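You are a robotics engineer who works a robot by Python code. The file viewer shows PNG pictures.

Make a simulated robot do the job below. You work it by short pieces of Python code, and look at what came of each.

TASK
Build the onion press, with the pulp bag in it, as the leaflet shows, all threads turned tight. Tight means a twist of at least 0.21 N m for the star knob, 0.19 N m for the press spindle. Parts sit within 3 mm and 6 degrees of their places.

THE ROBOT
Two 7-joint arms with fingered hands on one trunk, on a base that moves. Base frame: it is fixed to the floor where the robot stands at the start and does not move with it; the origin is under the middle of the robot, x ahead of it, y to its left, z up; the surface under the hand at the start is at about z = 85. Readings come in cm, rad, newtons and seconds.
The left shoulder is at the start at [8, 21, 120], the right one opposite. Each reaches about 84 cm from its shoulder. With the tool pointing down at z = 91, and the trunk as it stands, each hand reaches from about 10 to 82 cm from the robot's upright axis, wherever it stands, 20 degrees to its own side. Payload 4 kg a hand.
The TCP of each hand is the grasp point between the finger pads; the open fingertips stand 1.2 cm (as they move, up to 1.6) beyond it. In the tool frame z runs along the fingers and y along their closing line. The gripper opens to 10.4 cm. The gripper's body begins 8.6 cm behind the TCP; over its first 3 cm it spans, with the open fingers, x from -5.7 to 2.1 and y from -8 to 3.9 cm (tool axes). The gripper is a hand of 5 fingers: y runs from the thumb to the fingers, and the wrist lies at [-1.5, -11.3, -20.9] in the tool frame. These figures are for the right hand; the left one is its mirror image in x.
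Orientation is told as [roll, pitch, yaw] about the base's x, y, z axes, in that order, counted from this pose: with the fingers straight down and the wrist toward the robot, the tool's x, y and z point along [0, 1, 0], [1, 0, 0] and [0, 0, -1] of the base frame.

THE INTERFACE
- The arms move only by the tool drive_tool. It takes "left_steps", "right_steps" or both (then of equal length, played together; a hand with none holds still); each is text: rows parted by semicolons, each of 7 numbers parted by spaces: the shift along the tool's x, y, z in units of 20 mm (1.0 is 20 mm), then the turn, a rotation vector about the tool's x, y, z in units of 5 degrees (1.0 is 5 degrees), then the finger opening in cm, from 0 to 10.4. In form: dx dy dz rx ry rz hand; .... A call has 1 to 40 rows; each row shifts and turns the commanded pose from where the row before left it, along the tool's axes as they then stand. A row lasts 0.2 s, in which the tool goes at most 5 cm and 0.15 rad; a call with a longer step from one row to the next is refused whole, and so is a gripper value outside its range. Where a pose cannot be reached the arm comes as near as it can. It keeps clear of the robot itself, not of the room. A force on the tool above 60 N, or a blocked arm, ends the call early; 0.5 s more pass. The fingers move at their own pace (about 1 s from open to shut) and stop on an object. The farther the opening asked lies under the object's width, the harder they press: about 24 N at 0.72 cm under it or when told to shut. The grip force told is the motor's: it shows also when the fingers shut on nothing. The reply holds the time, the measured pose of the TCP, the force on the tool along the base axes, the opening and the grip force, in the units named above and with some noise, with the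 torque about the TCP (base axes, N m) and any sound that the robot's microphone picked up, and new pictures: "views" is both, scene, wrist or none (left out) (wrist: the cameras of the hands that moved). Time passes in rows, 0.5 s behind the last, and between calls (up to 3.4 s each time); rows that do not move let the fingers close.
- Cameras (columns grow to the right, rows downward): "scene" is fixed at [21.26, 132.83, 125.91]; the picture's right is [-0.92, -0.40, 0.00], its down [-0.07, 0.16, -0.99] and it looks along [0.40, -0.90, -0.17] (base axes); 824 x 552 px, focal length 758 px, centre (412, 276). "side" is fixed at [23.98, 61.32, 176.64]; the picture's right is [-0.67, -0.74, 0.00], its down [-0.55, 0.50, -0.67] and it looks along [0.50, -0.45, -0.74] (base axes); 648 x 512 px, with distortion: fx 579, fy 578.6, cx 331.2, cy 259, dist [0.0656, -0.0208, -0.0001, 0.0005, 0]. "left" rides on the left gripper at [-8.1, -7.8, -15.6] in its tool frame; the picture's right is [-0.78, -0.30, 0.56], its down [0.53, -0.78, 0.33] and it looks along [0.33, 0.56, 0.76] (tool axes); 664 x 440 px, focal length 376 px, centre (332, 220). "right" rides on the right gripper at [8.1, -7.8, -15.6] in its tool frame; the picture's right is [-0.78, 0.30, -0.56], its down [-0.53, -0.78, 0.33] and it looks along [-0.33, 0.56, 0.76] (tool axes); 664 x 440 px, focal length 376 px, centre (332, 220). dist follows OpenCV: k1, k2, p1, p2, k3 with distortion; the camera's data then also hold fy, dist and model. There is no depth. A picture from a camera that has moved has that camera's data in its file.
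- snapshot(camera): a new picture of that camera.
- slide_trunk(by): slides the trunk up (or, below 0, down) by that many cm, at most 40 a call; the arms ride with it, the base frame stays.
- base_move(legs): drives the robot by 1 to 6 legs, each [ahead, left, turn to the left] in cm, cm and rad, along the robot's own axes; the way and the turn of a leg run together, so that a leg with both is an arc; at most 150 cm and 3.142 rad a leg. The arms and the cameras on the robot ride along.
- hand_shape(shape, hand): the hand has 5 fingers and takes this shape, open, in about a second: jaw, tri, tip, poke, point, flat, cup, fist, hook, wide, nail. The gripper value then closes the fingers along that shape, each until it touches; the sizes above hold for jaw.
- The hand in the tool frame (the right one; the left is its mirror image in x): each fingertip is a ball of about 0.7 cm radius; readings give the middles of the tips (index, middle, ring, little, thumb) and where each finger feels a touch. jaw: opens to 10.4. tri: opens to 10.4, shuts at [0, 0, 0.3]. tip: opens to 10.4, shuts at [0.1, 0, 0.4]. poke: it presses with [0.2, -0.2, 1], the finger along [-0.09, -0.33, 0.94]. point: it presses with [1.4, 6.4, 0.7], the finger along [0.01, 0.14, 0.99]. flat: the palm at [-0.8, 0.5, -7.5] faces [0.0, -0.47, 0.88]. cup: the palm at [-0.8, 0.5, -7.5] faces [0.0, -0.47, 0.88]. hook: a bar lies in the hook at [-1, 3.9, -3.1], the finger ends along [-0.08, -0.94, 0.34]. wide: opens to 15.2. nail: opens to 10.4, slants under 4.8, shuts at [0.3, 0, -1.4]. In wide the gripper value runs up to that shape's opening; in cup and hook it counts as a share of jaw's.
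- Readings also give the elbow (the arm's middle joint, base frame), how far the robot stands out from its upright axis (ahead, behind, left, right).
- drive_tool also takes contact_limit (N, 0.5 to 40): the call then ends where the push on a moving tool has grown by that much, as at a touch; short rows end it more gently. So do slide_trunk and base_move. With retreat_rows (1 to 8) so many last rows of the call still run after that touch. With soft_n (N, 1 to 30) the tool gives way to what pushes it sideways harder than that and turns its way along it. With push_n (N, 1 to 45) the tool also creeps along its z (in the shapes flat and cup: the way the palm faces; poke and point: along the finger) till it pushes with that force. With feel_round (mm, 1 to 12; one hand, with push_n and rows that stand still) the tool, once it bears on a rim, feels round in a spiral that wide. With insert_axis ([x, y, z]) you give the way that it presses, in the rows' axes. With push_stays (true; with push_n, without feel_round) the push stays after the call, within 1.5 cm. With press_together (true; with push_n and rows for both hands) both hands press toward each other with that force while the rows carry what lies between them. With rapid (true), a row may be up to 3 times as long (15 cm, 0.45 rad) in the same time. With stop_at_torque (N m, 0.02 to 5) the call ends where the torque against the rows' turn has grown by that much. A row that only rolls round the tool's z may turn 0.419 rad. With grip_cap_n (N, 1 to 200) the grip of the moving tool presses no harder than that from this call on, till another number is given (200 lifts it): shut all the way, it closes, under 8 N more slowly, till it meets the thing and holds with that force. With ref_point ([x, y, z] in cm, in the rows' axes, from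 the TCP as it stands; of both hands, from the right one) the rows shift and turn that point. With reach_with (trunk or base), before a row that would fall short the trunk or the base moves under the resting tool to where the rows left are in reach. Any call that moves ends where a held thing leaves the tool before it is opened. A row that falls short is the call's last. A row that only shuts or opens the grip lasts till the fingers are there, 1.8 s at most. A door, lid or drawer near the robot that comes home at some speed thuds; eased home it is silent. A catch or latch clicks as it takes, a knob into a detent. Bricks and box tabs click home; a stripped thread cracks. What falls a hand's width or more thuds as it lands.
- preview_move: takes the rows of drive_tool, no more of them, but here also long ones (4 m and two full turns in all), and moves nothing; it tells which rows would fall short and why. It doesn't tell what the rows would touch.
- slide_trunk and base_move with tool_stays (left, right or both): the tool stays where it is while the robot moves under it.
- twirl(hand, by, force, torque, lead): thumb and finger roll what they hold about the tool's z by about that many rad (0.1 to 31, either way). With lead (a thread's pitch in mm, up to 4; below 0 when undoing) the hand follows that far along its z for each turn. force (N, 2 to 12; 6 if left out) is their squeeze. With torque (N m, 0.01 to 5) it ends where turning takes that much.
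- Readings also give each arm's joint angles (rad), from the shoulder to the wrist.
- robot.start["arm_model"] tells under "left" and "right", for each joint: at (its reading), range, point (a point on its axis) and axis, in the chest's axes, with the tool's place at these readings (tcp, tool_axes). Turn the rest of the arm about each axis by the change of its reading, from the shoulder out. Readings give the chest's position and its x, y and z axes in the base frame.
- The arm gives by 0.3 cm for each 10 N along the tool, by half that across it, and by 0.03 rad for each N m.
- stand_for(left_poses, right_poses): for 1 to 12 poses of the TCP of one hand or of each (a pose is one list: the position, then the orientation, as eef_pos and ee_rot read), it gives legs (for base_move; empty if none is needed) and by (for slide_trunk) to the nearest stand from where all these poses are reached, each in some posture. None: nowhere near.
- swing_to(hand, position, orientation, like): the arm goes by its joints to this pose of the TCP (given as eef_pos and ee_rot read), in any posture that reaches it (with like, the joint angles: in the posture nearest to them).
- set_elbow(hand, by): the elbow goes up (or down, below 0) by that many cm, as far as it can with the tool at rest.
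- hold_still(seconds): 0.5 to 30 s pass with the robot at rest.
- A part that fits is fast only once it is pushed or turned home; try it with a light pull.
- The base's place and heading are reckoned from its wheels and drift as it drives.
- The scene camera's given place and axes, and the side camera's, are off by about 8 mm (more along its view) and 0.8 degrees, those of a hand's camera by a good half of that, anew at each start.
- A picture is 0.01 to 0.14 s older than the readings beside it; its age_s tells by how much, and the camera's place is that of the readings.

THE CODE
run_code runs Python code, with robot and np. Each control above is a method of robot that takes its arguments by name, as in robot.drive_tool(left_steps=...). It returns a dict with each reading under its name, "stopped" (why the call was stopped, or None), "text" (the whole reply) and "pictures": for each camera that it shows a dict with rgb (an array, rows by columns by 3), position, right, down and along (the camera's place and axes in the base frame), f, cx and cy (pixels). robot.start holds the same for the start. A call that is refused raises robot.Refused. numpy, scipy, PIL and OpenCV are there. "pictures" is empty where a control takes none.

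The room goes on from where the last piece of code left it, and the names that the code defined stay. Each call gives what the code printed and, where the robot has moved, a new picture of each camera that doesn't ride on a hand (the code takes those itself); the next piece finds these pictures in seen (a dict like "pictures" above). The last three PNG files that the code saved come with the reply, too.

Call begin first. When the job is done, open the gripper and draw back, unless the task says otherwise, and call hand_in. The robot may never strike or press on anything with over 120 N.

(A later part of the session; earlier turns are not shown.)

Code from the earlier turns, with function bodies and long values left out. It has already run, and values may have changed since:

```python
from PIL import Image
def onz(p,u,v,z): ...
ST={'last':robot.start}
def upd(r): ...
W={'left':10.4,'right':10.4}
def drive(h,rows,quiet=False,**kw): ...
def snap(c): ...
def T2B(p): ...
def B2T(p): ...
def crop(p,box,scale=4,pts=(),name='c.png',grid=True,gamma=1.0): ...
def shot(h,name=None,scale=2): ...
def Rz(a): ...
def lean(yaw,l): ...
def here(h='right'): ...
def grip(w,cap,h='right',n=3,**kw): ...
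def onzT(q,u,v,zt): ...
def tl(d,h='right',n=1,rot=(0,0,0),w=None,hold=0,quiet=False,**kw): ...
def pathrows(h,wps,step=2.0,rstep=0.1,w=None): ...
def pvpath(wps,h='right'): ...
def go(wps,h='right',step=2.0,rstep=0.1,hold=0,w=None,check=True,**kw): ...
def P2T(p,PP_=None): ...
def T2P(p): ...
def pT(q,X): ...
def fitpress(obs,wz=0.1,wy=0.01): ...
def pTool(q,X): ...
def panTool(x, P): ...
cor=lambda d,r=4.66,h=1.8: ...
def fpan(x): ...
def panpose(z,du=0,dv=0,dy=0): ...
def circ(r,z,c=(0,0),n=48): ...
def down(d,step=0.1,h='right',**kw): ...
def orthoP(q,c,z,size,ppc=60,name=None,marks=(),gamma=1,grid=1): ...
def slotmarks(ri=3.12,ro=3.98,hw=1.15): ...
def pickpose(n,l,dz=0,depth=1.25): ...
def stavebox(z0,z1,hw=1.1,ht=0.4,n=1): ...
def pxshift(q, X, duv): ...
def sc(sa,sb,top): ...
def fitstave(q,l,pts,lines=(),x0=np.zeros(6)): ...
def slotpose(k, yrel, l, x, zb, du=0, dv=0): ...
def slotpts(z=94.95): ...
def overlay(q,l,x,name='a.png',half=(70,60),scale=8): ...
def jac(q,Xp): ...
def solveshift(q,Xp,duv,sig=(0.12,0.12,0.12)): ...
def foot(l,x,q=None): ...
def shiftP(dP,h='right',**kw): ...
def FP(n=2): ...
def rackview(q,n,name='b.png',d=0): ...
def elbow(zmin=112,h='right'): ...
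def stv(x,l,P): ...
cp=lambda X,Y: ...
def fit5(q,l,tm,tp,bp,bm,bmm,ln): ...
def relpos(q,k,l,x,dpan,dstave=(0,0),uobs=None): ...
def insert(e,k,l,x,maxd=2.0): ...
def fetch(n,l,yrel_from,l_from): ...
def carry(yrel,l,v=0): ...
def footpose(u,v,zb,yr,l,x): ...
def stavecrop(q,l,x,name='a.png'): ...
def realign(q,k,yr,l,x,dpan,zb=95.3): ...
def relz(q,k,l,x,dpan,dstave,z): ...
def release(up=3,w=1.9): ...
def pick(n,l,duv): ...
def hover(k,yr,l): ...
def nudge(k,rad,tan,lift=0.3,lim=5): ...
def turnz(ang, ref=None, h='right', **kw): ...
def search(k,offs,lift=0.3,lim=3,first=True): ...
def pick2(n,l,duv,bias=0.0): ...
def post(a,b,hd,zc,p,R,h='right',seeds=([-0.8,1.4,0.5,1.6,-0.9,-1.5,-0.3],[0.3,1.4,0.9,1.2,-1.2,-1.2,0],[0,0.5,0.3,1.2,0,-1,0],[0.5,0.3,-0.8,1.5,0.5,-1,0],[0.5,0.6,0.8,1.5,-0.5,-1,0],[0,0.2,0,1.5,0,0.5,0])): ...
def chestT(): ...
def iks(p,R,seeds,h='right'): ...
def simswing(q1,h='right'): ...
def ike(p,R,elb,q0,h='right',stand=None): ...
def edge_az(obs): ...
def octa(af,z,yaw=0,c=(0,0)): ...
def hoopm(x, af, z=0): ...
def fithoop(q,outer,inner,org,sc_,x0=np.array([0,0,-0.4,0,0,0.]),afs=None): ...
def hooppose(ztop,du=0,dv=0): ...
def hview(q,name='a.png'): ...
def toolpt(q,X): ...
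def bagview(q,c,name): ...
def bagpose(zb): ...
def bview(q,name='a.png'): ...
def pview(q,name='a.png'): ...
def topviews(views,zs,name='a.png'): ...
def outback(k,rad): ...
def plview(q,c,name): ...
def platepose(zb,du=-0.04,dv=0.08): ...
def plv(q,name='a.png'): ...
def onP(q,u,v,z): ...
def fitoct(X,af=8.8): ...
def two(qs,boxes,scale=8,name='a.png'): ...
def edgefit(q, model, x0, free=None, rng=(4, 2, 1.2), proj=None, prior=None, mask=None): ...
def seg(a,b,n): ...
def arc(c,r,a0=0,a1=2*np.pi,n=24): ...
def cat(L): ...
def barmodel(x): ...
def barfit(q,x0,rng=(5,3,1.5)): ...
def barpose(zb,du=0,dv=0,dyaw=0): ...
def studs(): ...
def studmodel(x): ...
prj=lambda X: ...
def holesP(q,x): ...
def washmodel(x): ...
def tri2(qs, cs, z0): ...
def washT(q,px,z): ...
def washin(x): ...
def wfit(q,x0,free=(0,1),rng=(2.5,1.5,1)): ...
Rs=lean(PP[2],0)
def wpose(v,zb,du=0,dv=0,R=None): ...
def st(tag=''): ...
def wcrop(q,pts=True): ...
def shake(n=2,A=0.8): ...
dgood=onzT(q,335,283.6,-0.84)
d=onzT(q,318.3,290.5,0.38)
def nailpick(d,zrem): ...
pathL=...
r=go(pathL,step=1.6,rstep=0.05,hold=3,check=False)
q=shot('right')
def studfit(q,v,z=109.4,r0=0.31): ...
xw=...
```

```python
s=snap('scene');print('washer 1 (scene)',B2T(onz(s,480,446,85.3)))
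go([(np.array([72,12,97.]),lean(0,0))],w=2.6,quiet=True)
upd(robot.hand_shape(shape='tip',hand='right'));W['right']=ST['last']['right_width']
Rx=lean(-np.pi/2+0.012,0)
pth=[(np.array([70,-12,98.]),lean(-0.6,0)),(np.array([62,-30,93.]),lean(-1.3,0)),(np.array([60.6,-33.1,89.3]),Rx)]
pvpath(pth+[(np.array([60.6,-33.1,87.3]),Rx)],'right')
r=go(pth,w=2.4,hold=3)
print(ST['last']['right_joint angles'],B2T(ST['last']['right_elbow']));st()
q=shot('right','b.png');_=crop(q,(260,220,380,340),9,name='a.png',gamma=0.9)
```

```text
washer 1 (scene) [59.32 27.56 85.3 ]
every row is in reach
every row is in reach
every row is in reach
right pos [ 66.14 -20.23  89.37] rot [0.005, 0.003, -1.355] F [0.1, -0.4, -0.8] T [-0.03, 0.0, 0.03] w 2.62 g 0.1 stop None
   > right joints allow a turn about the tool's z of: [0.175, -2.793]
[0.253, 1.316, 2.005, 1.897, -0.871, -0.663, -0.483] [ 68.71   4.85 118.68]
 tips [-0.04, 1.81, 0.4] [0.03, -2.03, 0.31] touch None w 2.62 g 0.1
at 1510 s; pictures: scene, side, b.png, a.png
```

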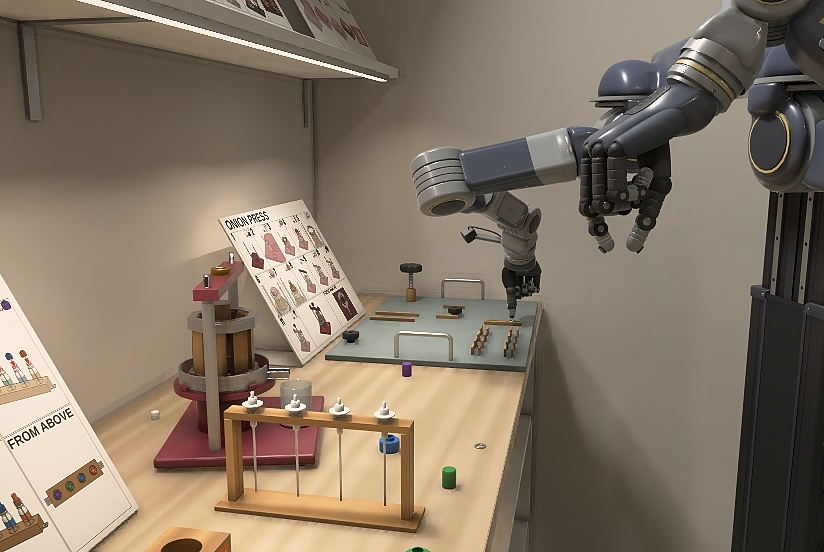

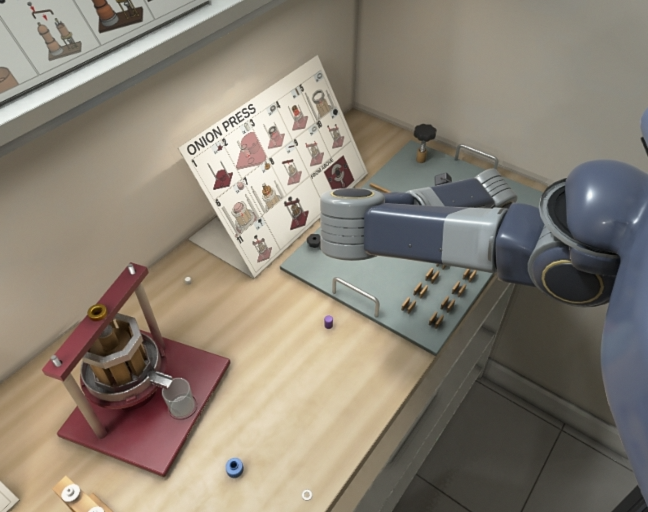

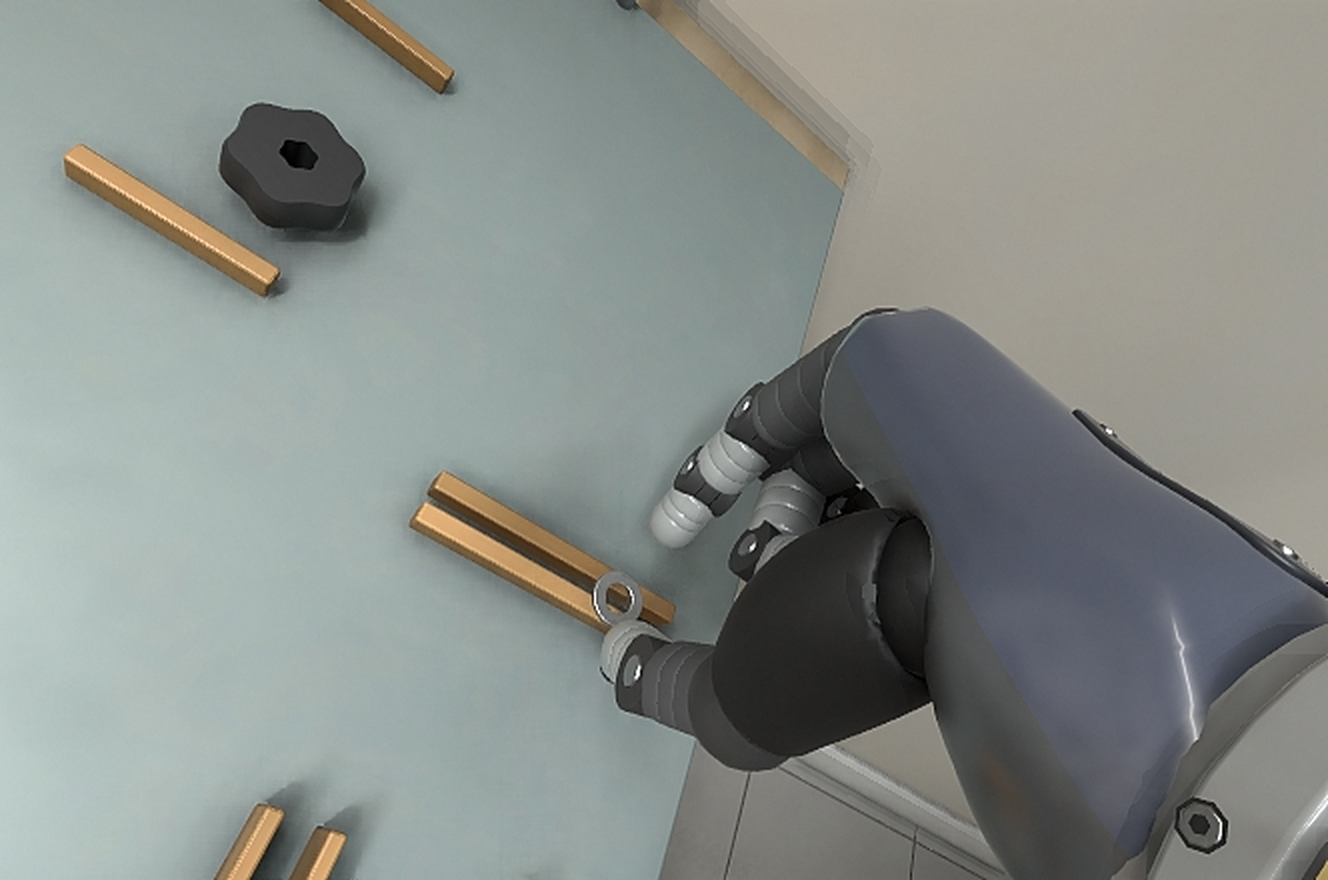

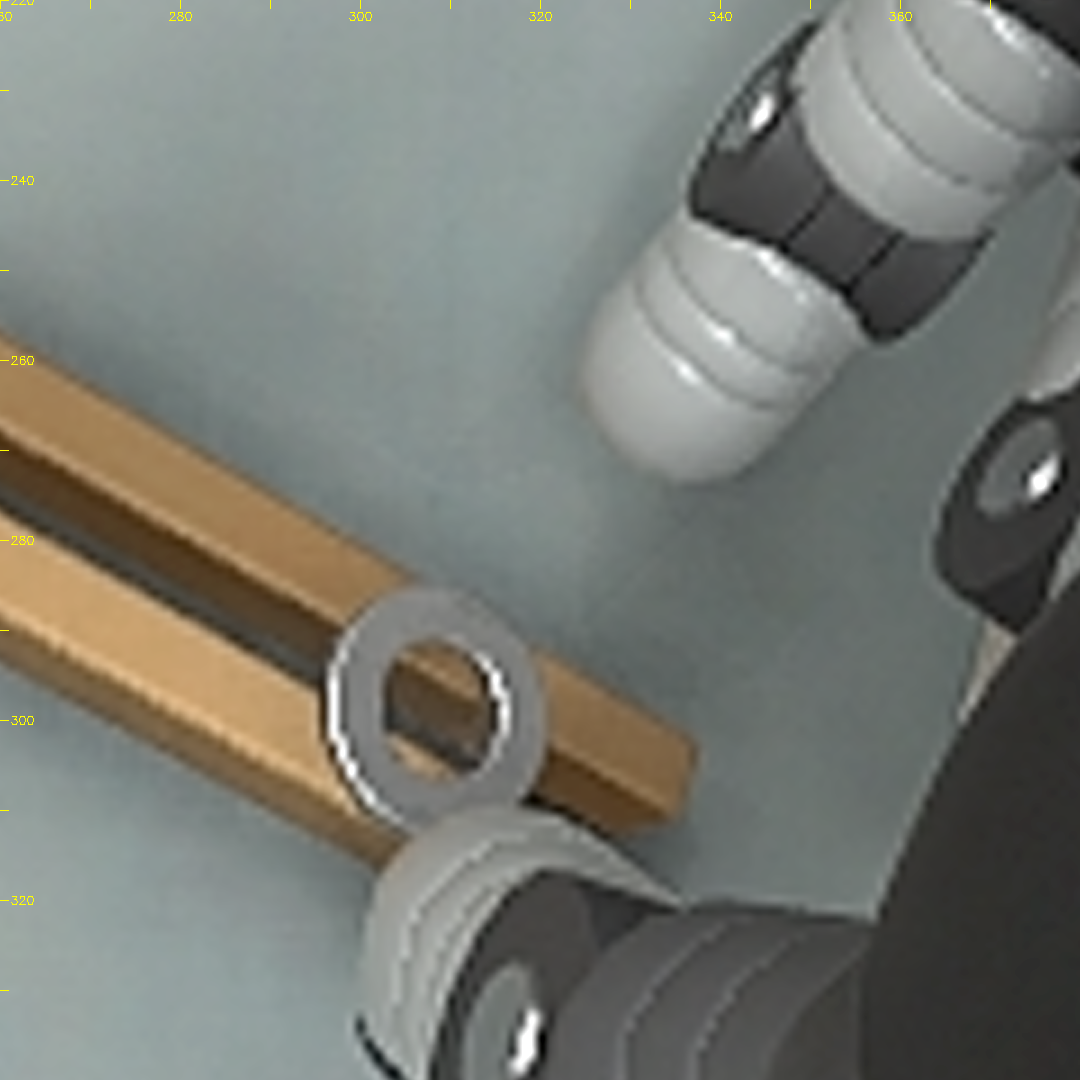

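```python
x,d=washT(q,(308.7,298.6),87.03)
tl([d[0]-0.0,d[1]+0.08,1.2],n=4,hold=2,quiet=True)
r=down(1.2,step=0.08,contact_limit=2.5,quiet=True);st('down');print(here()[0])
q=shot('right');_=crop(q,(280,240,370,330),12,name='a.png',gamma=0.9)
s=snap('scene'); _=crop(s,(470,285,550,335),13,name='c.png',gamma=0.8)
```

```text
washer [ 60.51 -33.24  87.03   0.8    0.43] 0.17 40 tool [-0.09 -0.1   2.35]
right pos [ 66.1  -20.13  87.42] rot [0.005, 0.001, -1.353] F [0.6, -0.1, 1.9] T [-0.03, -0.04, -0.01] w 2.31 g 0.0 stop stopped in row 13 (right hand): the force on the tool changed by as much as was asked; the commanded pose now lies on the row's line, as far along as the tool got
   > right_touch: [[0.26, 2.12, 1.18], -, -, -, -]
   > right joints allow a turn about the tool's z of: [0.175, -1.92]
   > stopped in row 13 (right hand): the force on the tool changed by as much as was asked; the commanded pose now lies on the row's line, as far along as the tool got
down tips [-0.04, 1.81, 0.4] [0.03, -2.03, 0.31] touch ([0.26, 2.12, 1.18], None) w 2.31 g 0.0
[ 60.58 -33.22  87.42]
at 1515 s; pictures: scene, side, a.png, c.png
```

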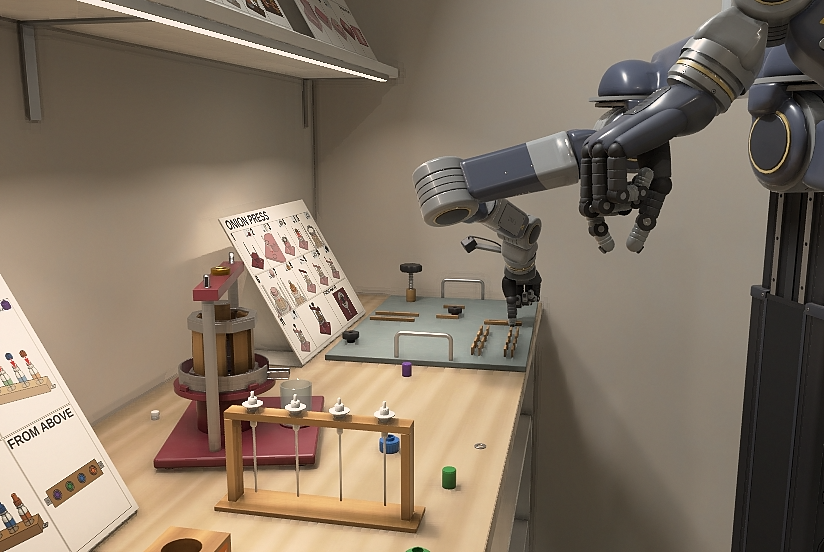

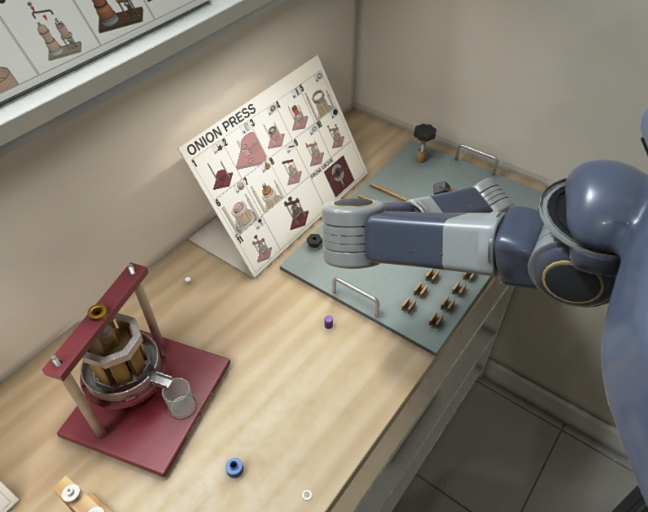

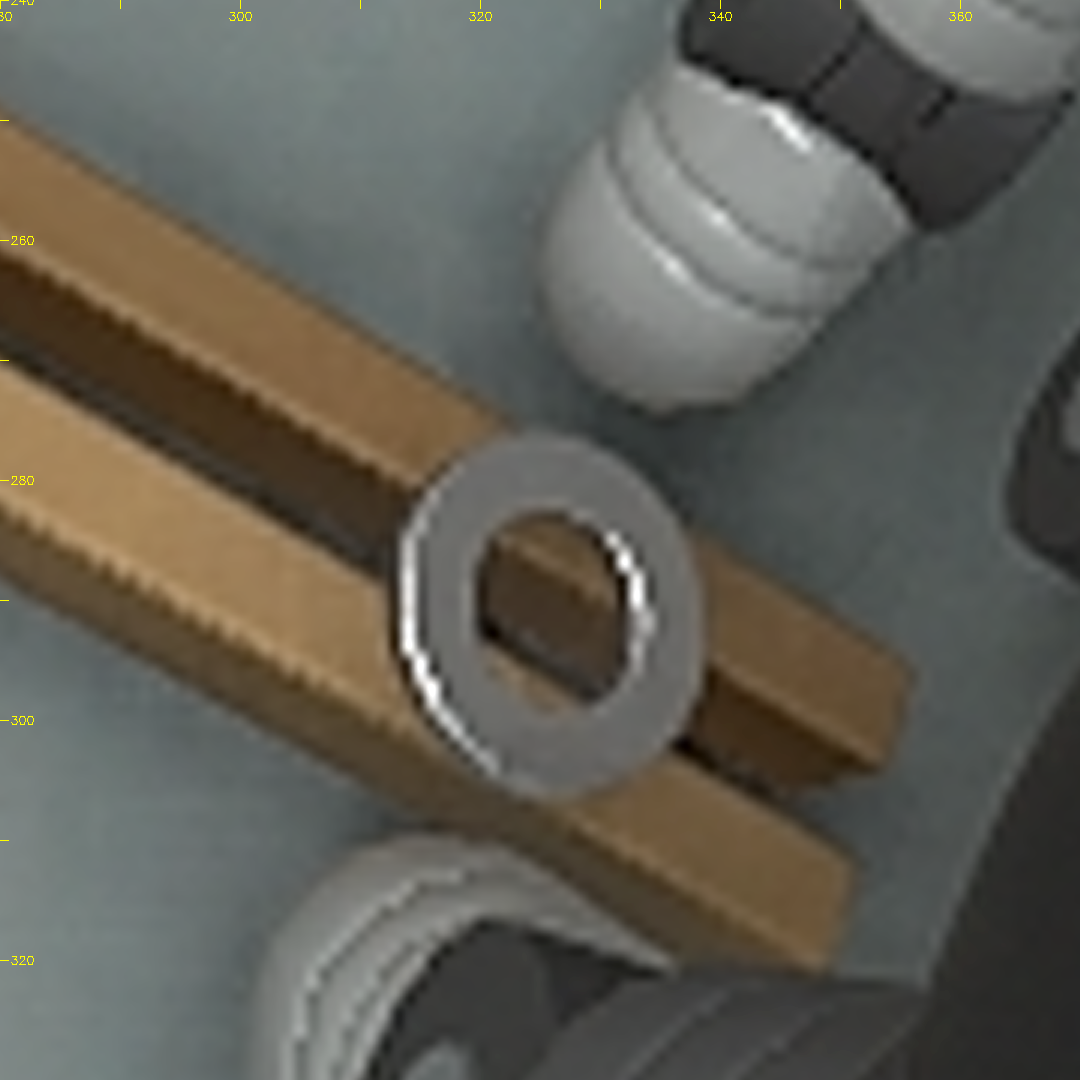

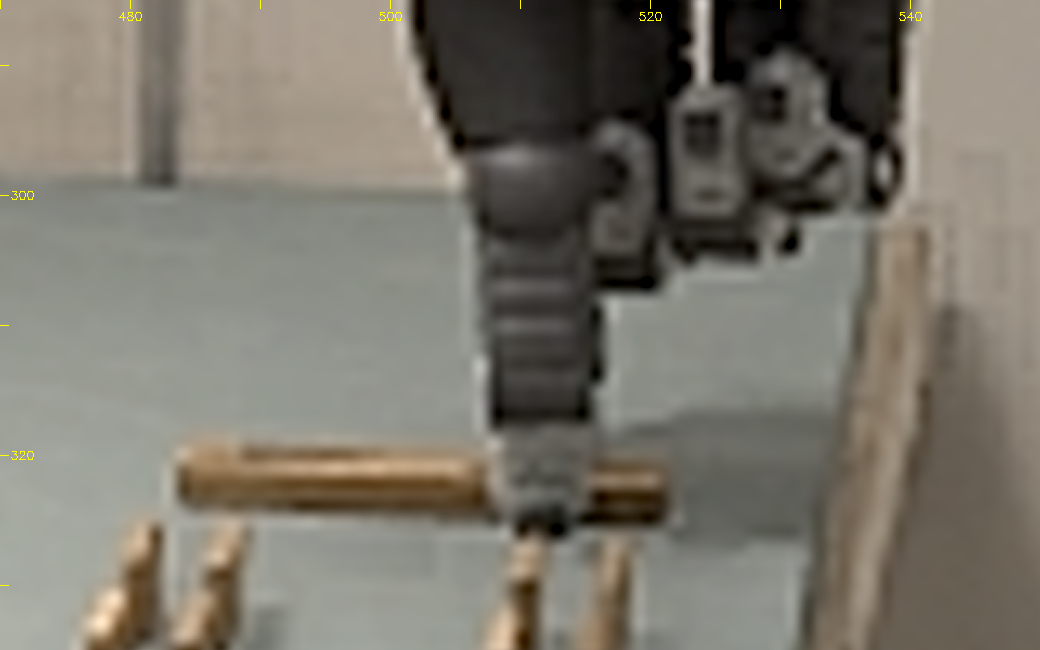

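```python
b=onzT(q,280,287,1.2);print('rail foot',b,[ (zt,onzT(q,280,281.7,zt)[1].round(2)) for zt in (0.2,0.3,0.4,0.5,0.6)])
d=onzT(q,326.3,290.9,0.26);print('washer',d)
tl([d[0]-0.0,0,-0.1],n=1,hold=2,quiet=True)
r=grip(0,3,n=4);st('shut')
q=shot('right');i1=crop(q,(295,255,360,325),10,name=None,gamma=0.9)
Image.fromarray(i1).save('a.png');print(ST['last']['right_mean force'],here()[0])
```

```text
rail foot [ 2.2  -0.82  1.2 ] [(0.2, np.float64(-1.0)), (0.3, np.float64(-0.96)), (0.4, np.float64(-0.92)), (0.5, np.float64(-0.87)), (0.6, np.float64(-0.83))]
washer [ 0.07 -0.11  0.26]
right pos [ 66.01 -20.14  87.46] rot [0.004, 0.003, -1.355] F [0.0, 0.4, 0.7] T [0.03, 0.02, 0.0] w 1.09 g 2.3 stop None
   > right_touch: [[0.1, 0.75, 0.61], -, -, -, [0.01, -0.94, 0.48]]
   > right joints allow a turn about the tool's z of: [0.175, -1.92]
shut tips [0.07, 1.27, 0.4] [-0.01, -1.44, 0.29] touch ([0.1, 0.75, 0.61], [0.01, -0.94, 0.48]) w 1.09 g 2.3
[-0.38, 0.23, 0.72] [ 60.49 -33.23  87.47]
at 1517 s; pictures: scene, side, a.png
```

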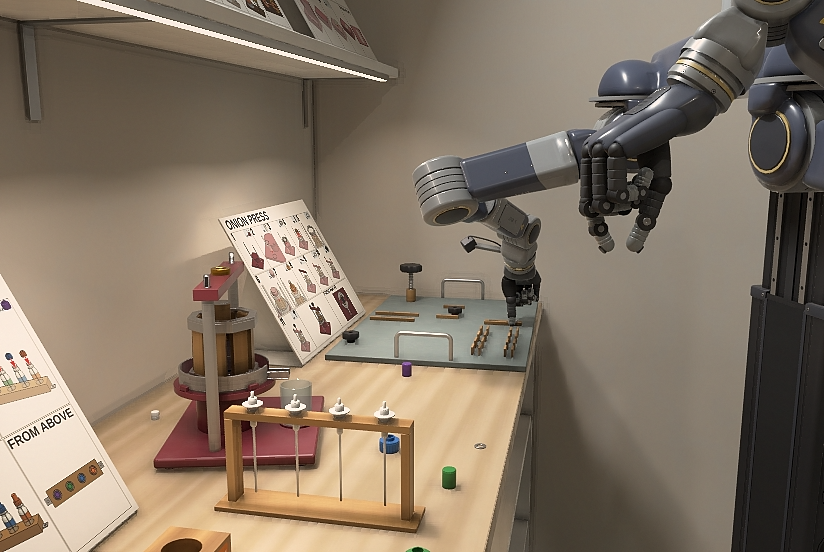

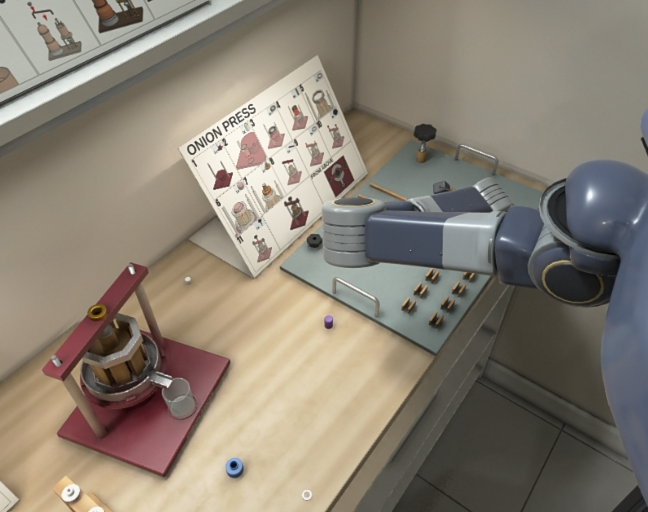

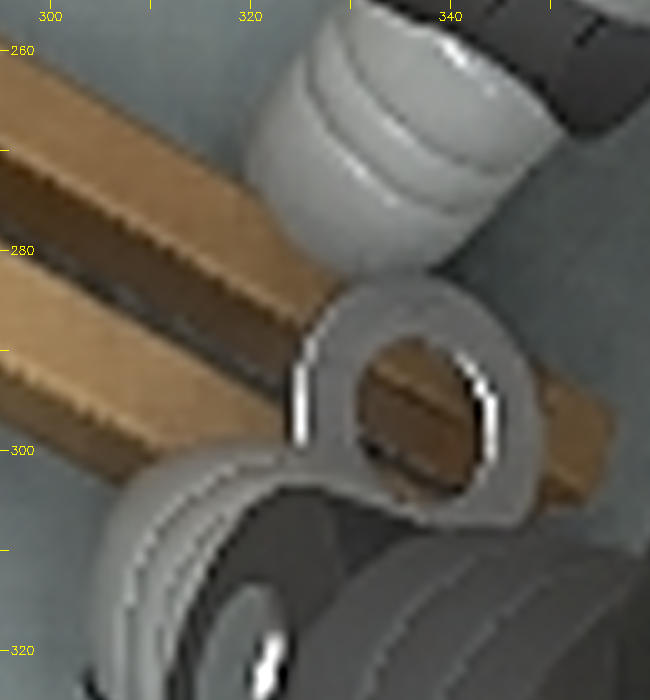

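```python
grip(2.5,3,n=4,quiet=True)
q=shot('right')
def wtop(x): return cat([arc(x[:3],x[3],-1.2,1.7,12),arc(x[:3],x[3],1.9,3.6,10),arc(x[:3],x[4],n=16)])
def wq(q,px,zt,rng=(2.5,1.5,1)):
    x,e,n,t=edgefit(q,wtop,np.r_[onzT(q,*px,zt),0.8,0.43],free=[0,1],rng=rng);print('w',x[:3].round(3).tolist(),e,n);return x
def wc(q,x=None): return crop(q,(300,258,355,320),7,() if x is None else pTool(q,wtop(x)[0]),name=None,gamma=0.9)
x=wq(q,(337,297),0.5);ims=[wc(q,x)]
tl([0,0,-0.15],n=1,quiet=True)
tl([x[0]-0.08,0,0],n=3,hold=2,quiet=True)
r=down(0.5,step=0.05,contact_limit=2.0,quiet=True);st('down')
q=shot('right');x=wq(q,tuple(pTool(q,[0.08,x[1],0.45])[0]),0.45);ims.append(wc(q,x))
for w in (1.9,1.55):
    grip(w,2,n=4,quiet=True);q=shot('right');st('w%.2f'%w);x=wq(q,tuple(pTool(q,x[:3])[0]),0.45);ims.append(wc(q,x))
Image.fromarray(np.hstack(ims)).save('a.png')
```

```text
w [-0.805, 0.04, 0.5] 0.22 37
right pos [ 65.22 -20.36  87.55] rot [0.004, 0.003, -1.355] F [0.1, 0.0, 0.4] T [0.02, 0.03, -0.03] w 2.55 g 0.1 stop stopped in row 6 (right hand): the force on the tool changed by as much as was asked; the commanded pose now lies on the row's line, as far along as the tool got
   > right_touch: [[0.28, 2.22, 1.17], -, -, -, -]
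   > right joints allow a turn about the tool's z of: [0.175, -2.793]
   > stopped in row 6 (right hand): the force on the tool changed by as much as was asked; the commanded pose now lies on the row's line, as far along as the tool got
down tips [-0.03, 2.04, 0.43] [0.0, -2.01, 0.34] touch ([0.28, 2.22, 1.17], None) w 2.55 g 0.1
w [0.091, 0.005, 0.45] 0.22 35
w1.90 tips [0.04, 1.56, 0.4] [-0.05, -1.81, 0.27] touch None w 1.87 g 0.1
w [0.075, 0.01, 0.45] 0.23 36
w1.55 tips [0.2, 1.39, 0.36] [0.05, -1.45, 0.25] touch (None, [-0.03, -0.78, 0.39]) w 1.72 g 1.9
w [0.136, 0.055, 0.45] 0.25 37
at 1527 s; pictures: scene, side, a.png
```

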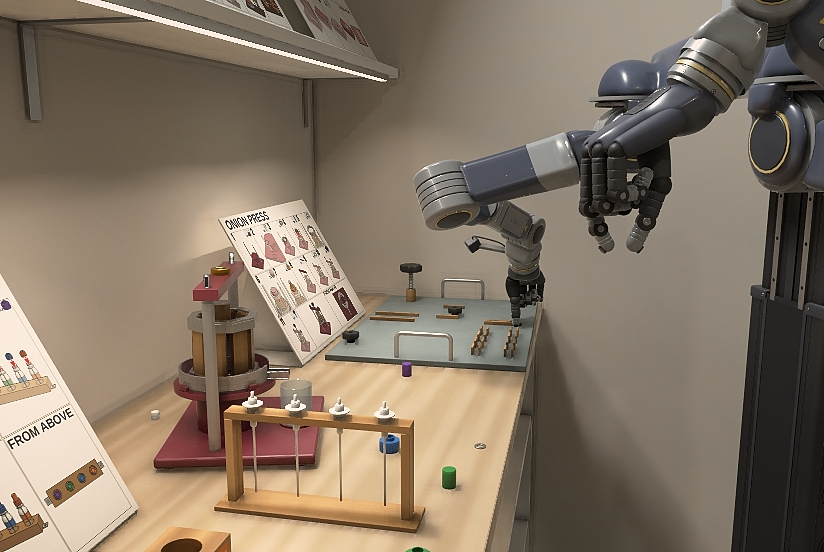

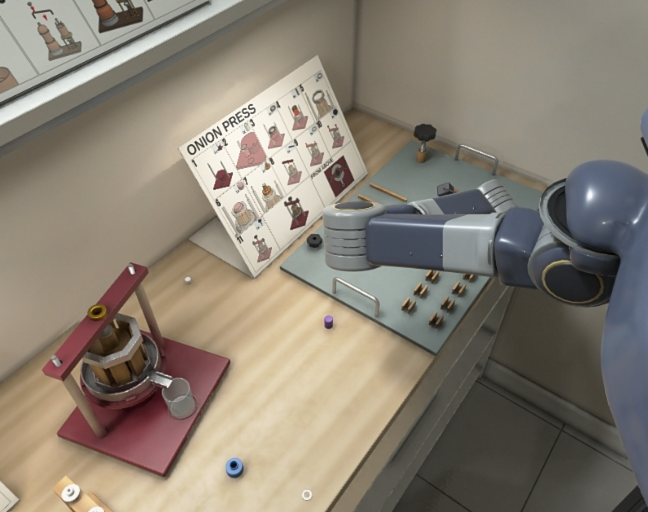

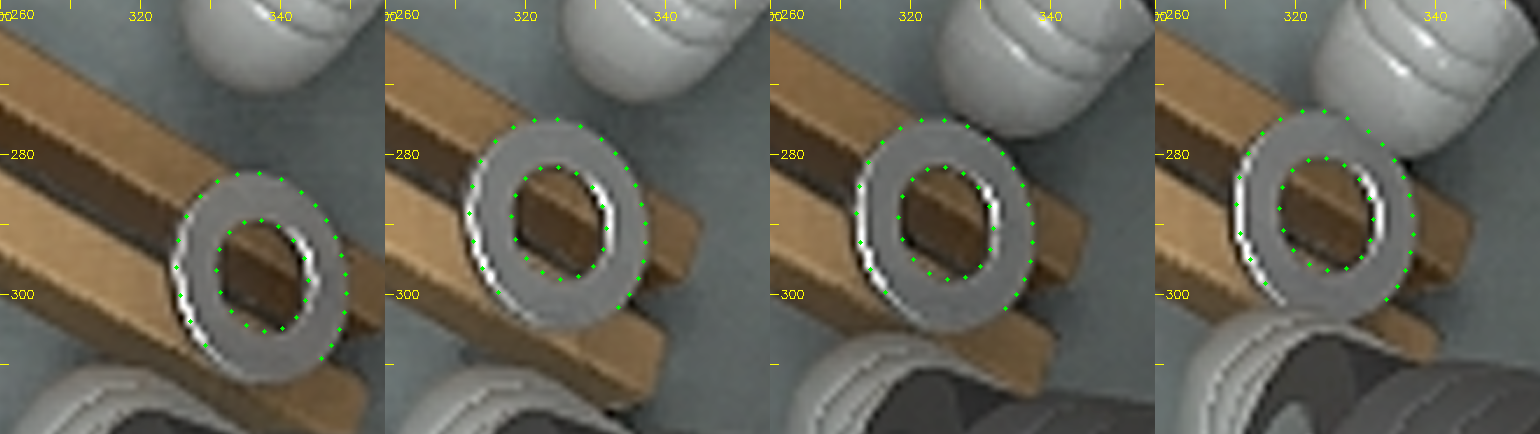

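```python
ims=[]
q=shot('right');st('rest');x=wq(q,tuple(pTool(q,x[:3])[0]),0.45);ims.append(wc(q,x))
for k in range(2):
    r=down(-0.2,step=0.1,hold=1,quiet=True);q=shot('right');st('lift');x=wq(q,tuple(pTool(q,x[:3])[0]),0.45,rng=(3.5,2,1));ims.append(wc(q,x))
Image.fromarray(np.hstack(ims)).save('a.png')
```

```text
rest tips [0.2, 1.39, 0.36] [0.05, -1.45, 0.25] touch ([0.13, 0.73, 0.39], [0.06, -0.8, 0.38]) w 1.64 g 1.8
w [0.155, 0.055, 0.45] 0.25 35
lift tips [0.07, 1.28, 0.47] [0.08, -1.45, 0.3] touch ([0.02, 0.77, 0.44], [0.0, -0.79, 0.56]) w 1.36 g 1.0
w [0.254, -0.022, 0.45] 0.24 34
lift tips [0.09, 1.47, 0.37] [0.02, -1.6, 0.31] touch None w 1.72 g 0.1
w [0.351, -0.122, 0.45] 0.17 34
at 1531 s; pictures: scene, side, a.png
```

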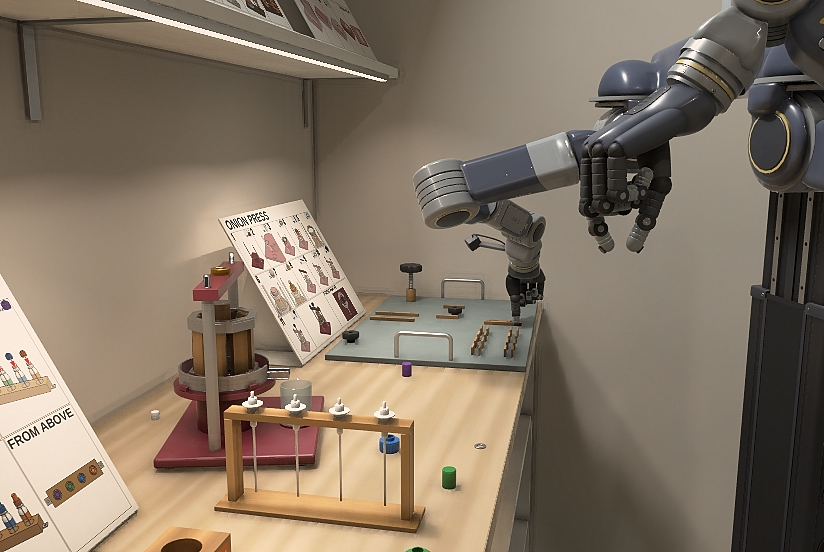

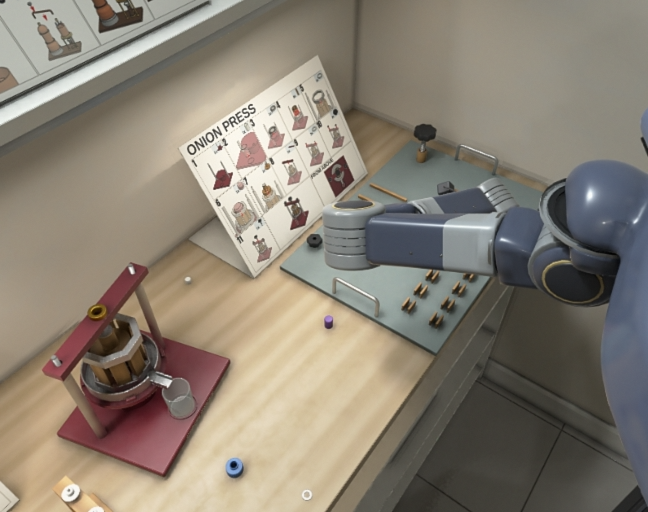

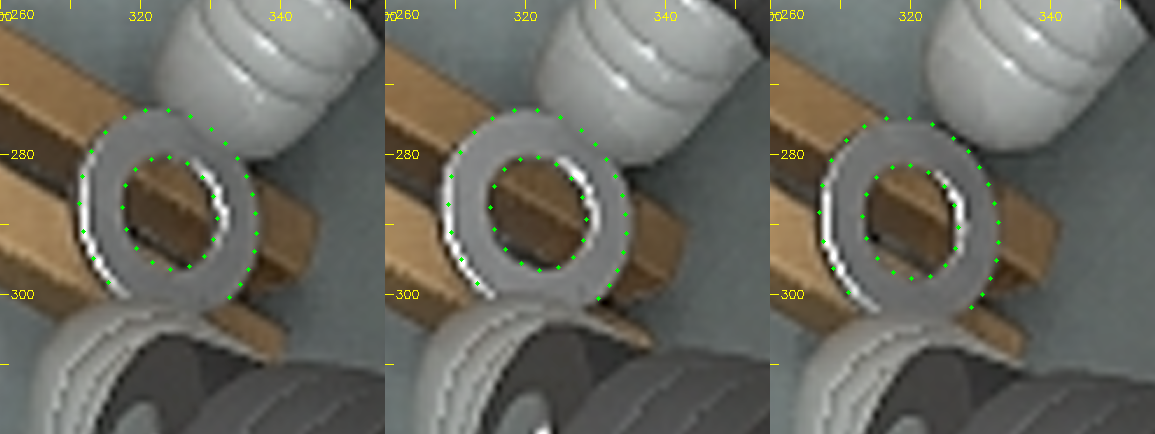

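```python
ims=[]
r=down(0.7,step=0.05,contact_limit=2.0,quiet=True);st('down')
q=shot('right');x=wq(q,tuple(pTool(q,[0.14,0.03,0.45])[0]),0.45);ims.append(wc(q,x))
print(here()[0])
r=grip(0,2,n=3,quiet=True);st('shut')
q=shot('right');st('rest');x=wq(q,tuple(pTool(q,x[:3])[0]),0.45,rng=(4,2,1));ims.append(wc(q,x))
Image.fromarray(np.hstack(ims)).save('a.png')
```

```text
right pos [ 65.19 -20.22  87.81] rot [0.004, 0.003, -1.355] F [-0.6, -0.3, 0.5] T [0.0, 0.02, 0.01] w 1.67 g 0.1 stop stopped in row 1 (right hand): the held thing left the tool; the commanded pose is now the measured one
   > right joints allow a turn about the tool's z of: [0.175, -2.793]
   > stopped in row 1 (right hand): the held thing left the tool; the commanded pose is now the measured one
down tips [0.09, 1.47, 0.37] [0.02, -1.6, 0.31] touch None w 1.67 g 0.1
w [0.283, -0.056, 0.45] 0.22 14
[ 59.68 -33.13  87.81]
shut tips [0.04, 1.08, 0.39] [-0.04, -1.08, 0.29] touch ([0.12, 0.82, 0.78], [0.06, -0.7, 0.76]) w 0.85 g 2.5
rest tips [0.04, 1.08, 0.39] [-0.04, -1.08, 0.29] touch ([0.13, 0.8, 0.72], [0.03, -0.66, 0.86]) w 0.86 g 2.2
w [0.458, -0.146, 0.45] 0.28 26
at 1534 s; pictures: scene, side, a.png
```

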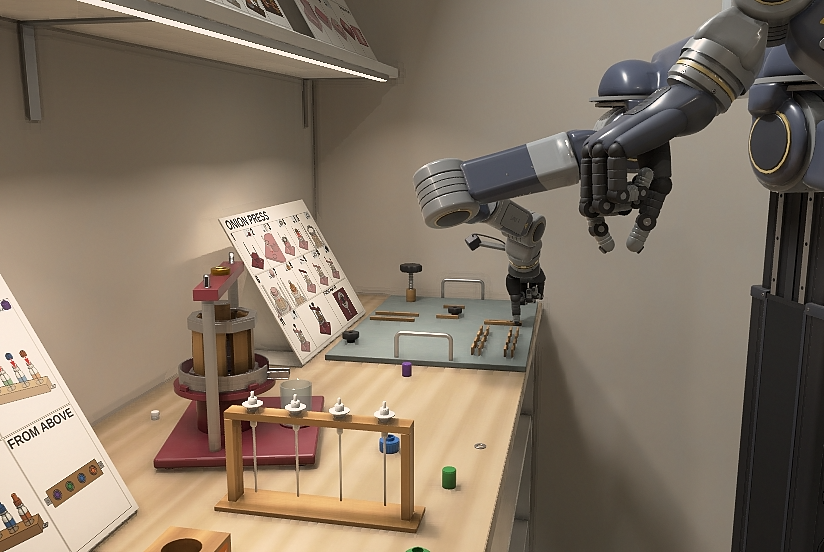

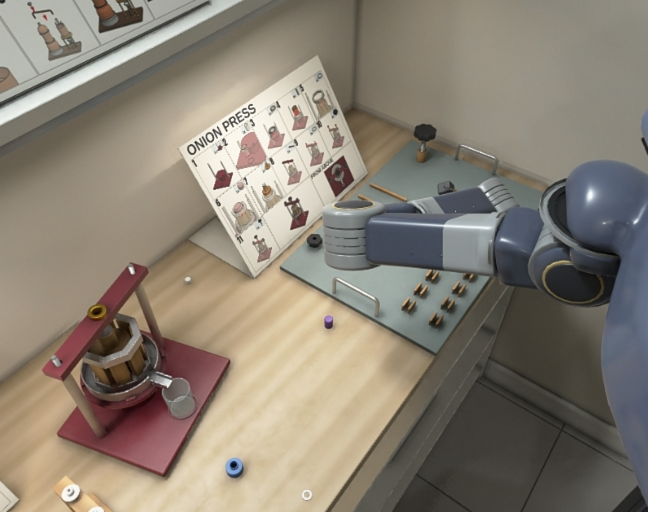

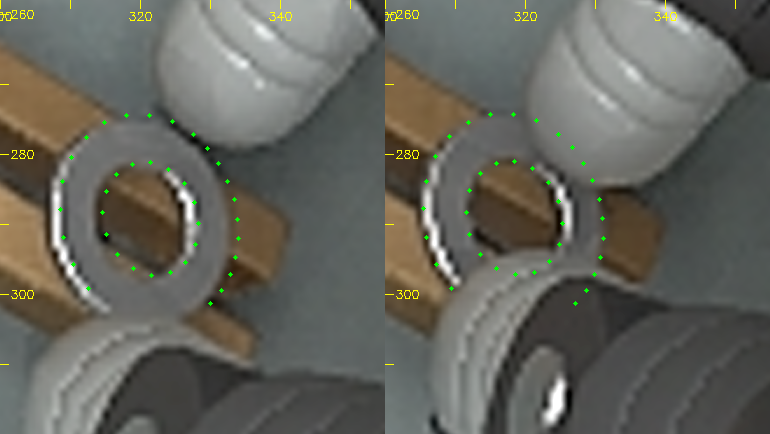

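```python
ims=[]
grip(2.4,2,n=4,quiet=True)
q=shot('right');x=wq(q,tuple(pTool(q,[0.45,-0.14,0.45])[0]),0.8,rng=(3.5,2,1));ims.append(wc(q,x))
tl([x[0]-0.1,0,0],n=1,hold=1,quiet=True)
r=down(0.7,step=0.05,contact_limit=2.0,quiet=True);st('down');print(here()[0])
q=shot('right');x=wq(q,tuple(pTool(q,[0.1,x[1],0.45])[0]),0.45,rng=(3.5,2,1));ims.append(wc(q,x))
if here()[0][2]<87.6:
    r=grip(0,2,n=3,quiet=True);st('shut')
    q=shot('right');st('rest');x=wq(q,tuple(pTool(q,x[:3])[0]),0.45,rng=(4,2,1));ims.append(wc(q,x))
Image.fromarray(np.hstack(ims)).save('a.png')
```

```text
w [0.21, 0.08, 0.8] 0.22 37
right pos [ 65.47 -20.3   87.55] rot [0.004, 0.003, -1.355] F [0.1, 0.5, 1.2] T [-0.02, 0.02, 0.03] w 2.24 g 0.1 stop stopped in row 10 (right hand): the force on the tool changed by as much as was asked; the commanded pose now lies on the row's line, as far along as the tool got
   > right_touch: [[0.34, 2.05, 1.34], -, -, -, -]
   > right joints allow a turn about the tool's z of: [0.175, -2.793]
   > stopped in row 10 (right hand): the force on the tool changed by as much as was asked; the commanded pose now lies on the row's line, as far along as the tool got
down tips [0.05, 1.94, 0.47] [-0.14, -1.87, 0.27] touch ([0.34, 2.05, 1.34], None) w 2.24 g 0.1
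[ 59.93 -33.26  87.55]
w [0.098, 0.066, 0.45] 0.22 37
shut tips [0.16, 1.33, 0.39] [-0.05, -1.33, 0.29] touch ([0.09, 0.98, 0.61], [-0.02, -0.73, 0.53]) w 1.13 g 2.2
rest tips [0.16, 1.33, 0.39] [-0.05, -1.33, 0.29] touch ([0.04, 0.95, 0.66], [0.02, -0.82, 0.41]) w 1.13 g 2.1
w [0.092, 0.04, 0.45] 0.25 34
at 1541 s; pictures: scene, side, a.png
```

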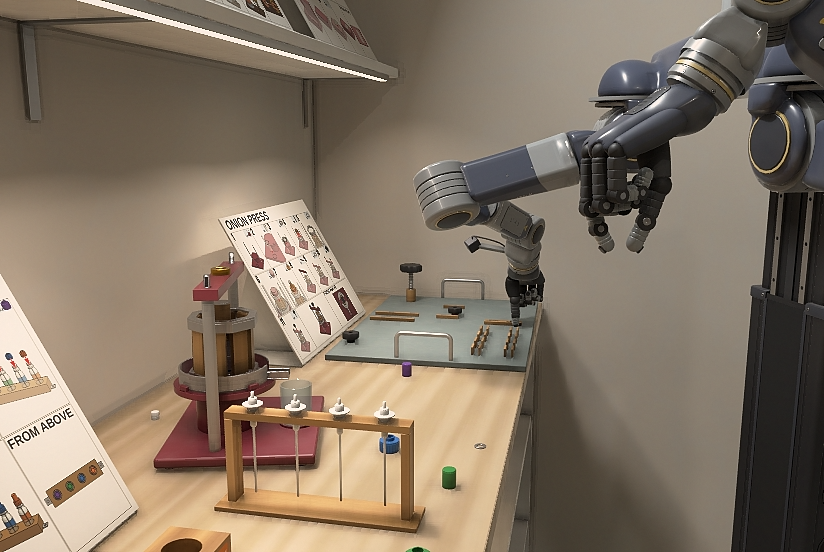

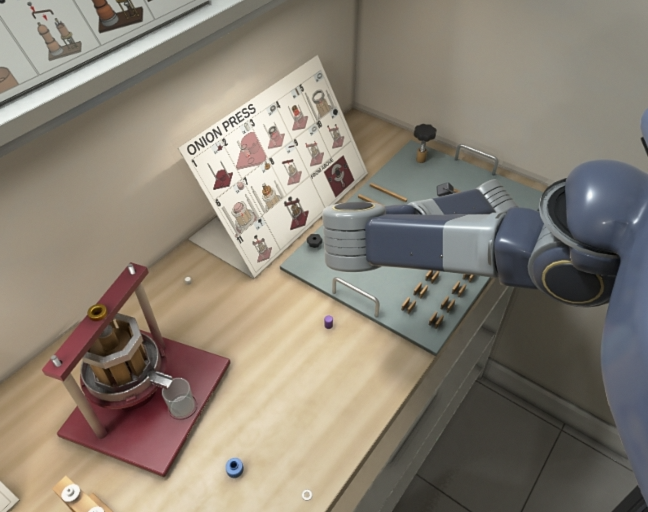

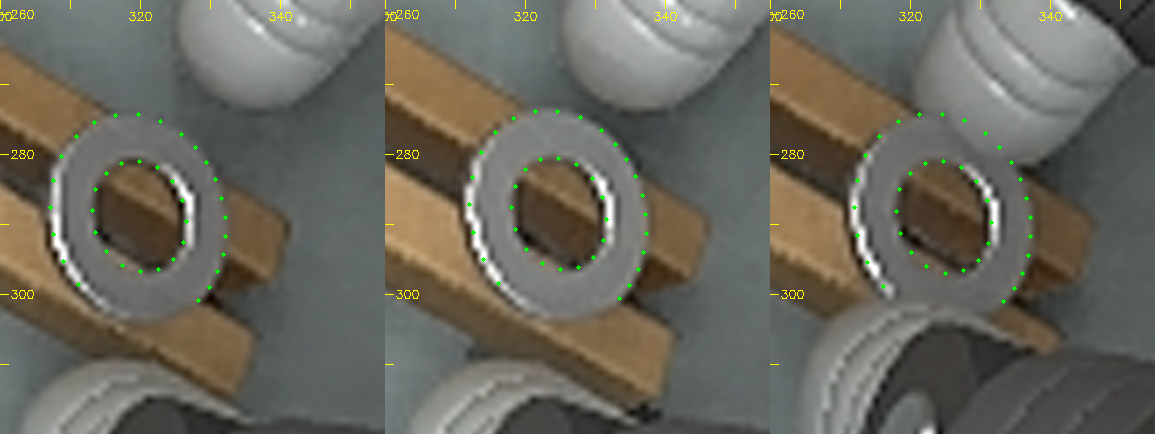

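```python
ims=[]
for k in range(3):
    r=down(-0.25 if k<2 else -0.001,step=0.125,hold=1,quiet=True);q=shot('right');st('lift');x=wq(q,tuple(pTool(q,x[:3])[0]),0.45,rng=(3.5,2,1));ims.append(wc(q,x))
    if r['stopped']: break
Image.fromarray(np.hstack(ims)).save('a.png')
s=snap('scene'); _=crop(s,(470,285,550,335),13,name='c.png',gamma=0.8)
```

```text
lift tips [0.1, 1.17, 0.43] [-0.05, -1.33, 0.29] touch ([0.04, 0.73, 0.44], [0.0, -0.72, 0.45]) w 1.14 g 2.2
w [0.086, 0.064, 0.45] 0.31 35
lift tips [0.1, 1.17, 0.43] [-0.05, -1.33, 0.29] touch ([0.16, 0.64, 0.4], [0.06, -0.57, 0.27]) w 1.14 g 2.1
w [0.11, 0.036, 0.45] 0.33 34
lift tips [0.1, 1.17, 0.43] [-0.05, -1.33, 0.29] touch ([0.07, 0.71, 0.42], [-0.02, -0.7, 0.29]) w 1.14 g 2.4
w [0.107, 0.043, 0.45] 0.29 34
at 1545 s; pictures: scene, side, a.png, c.png
```

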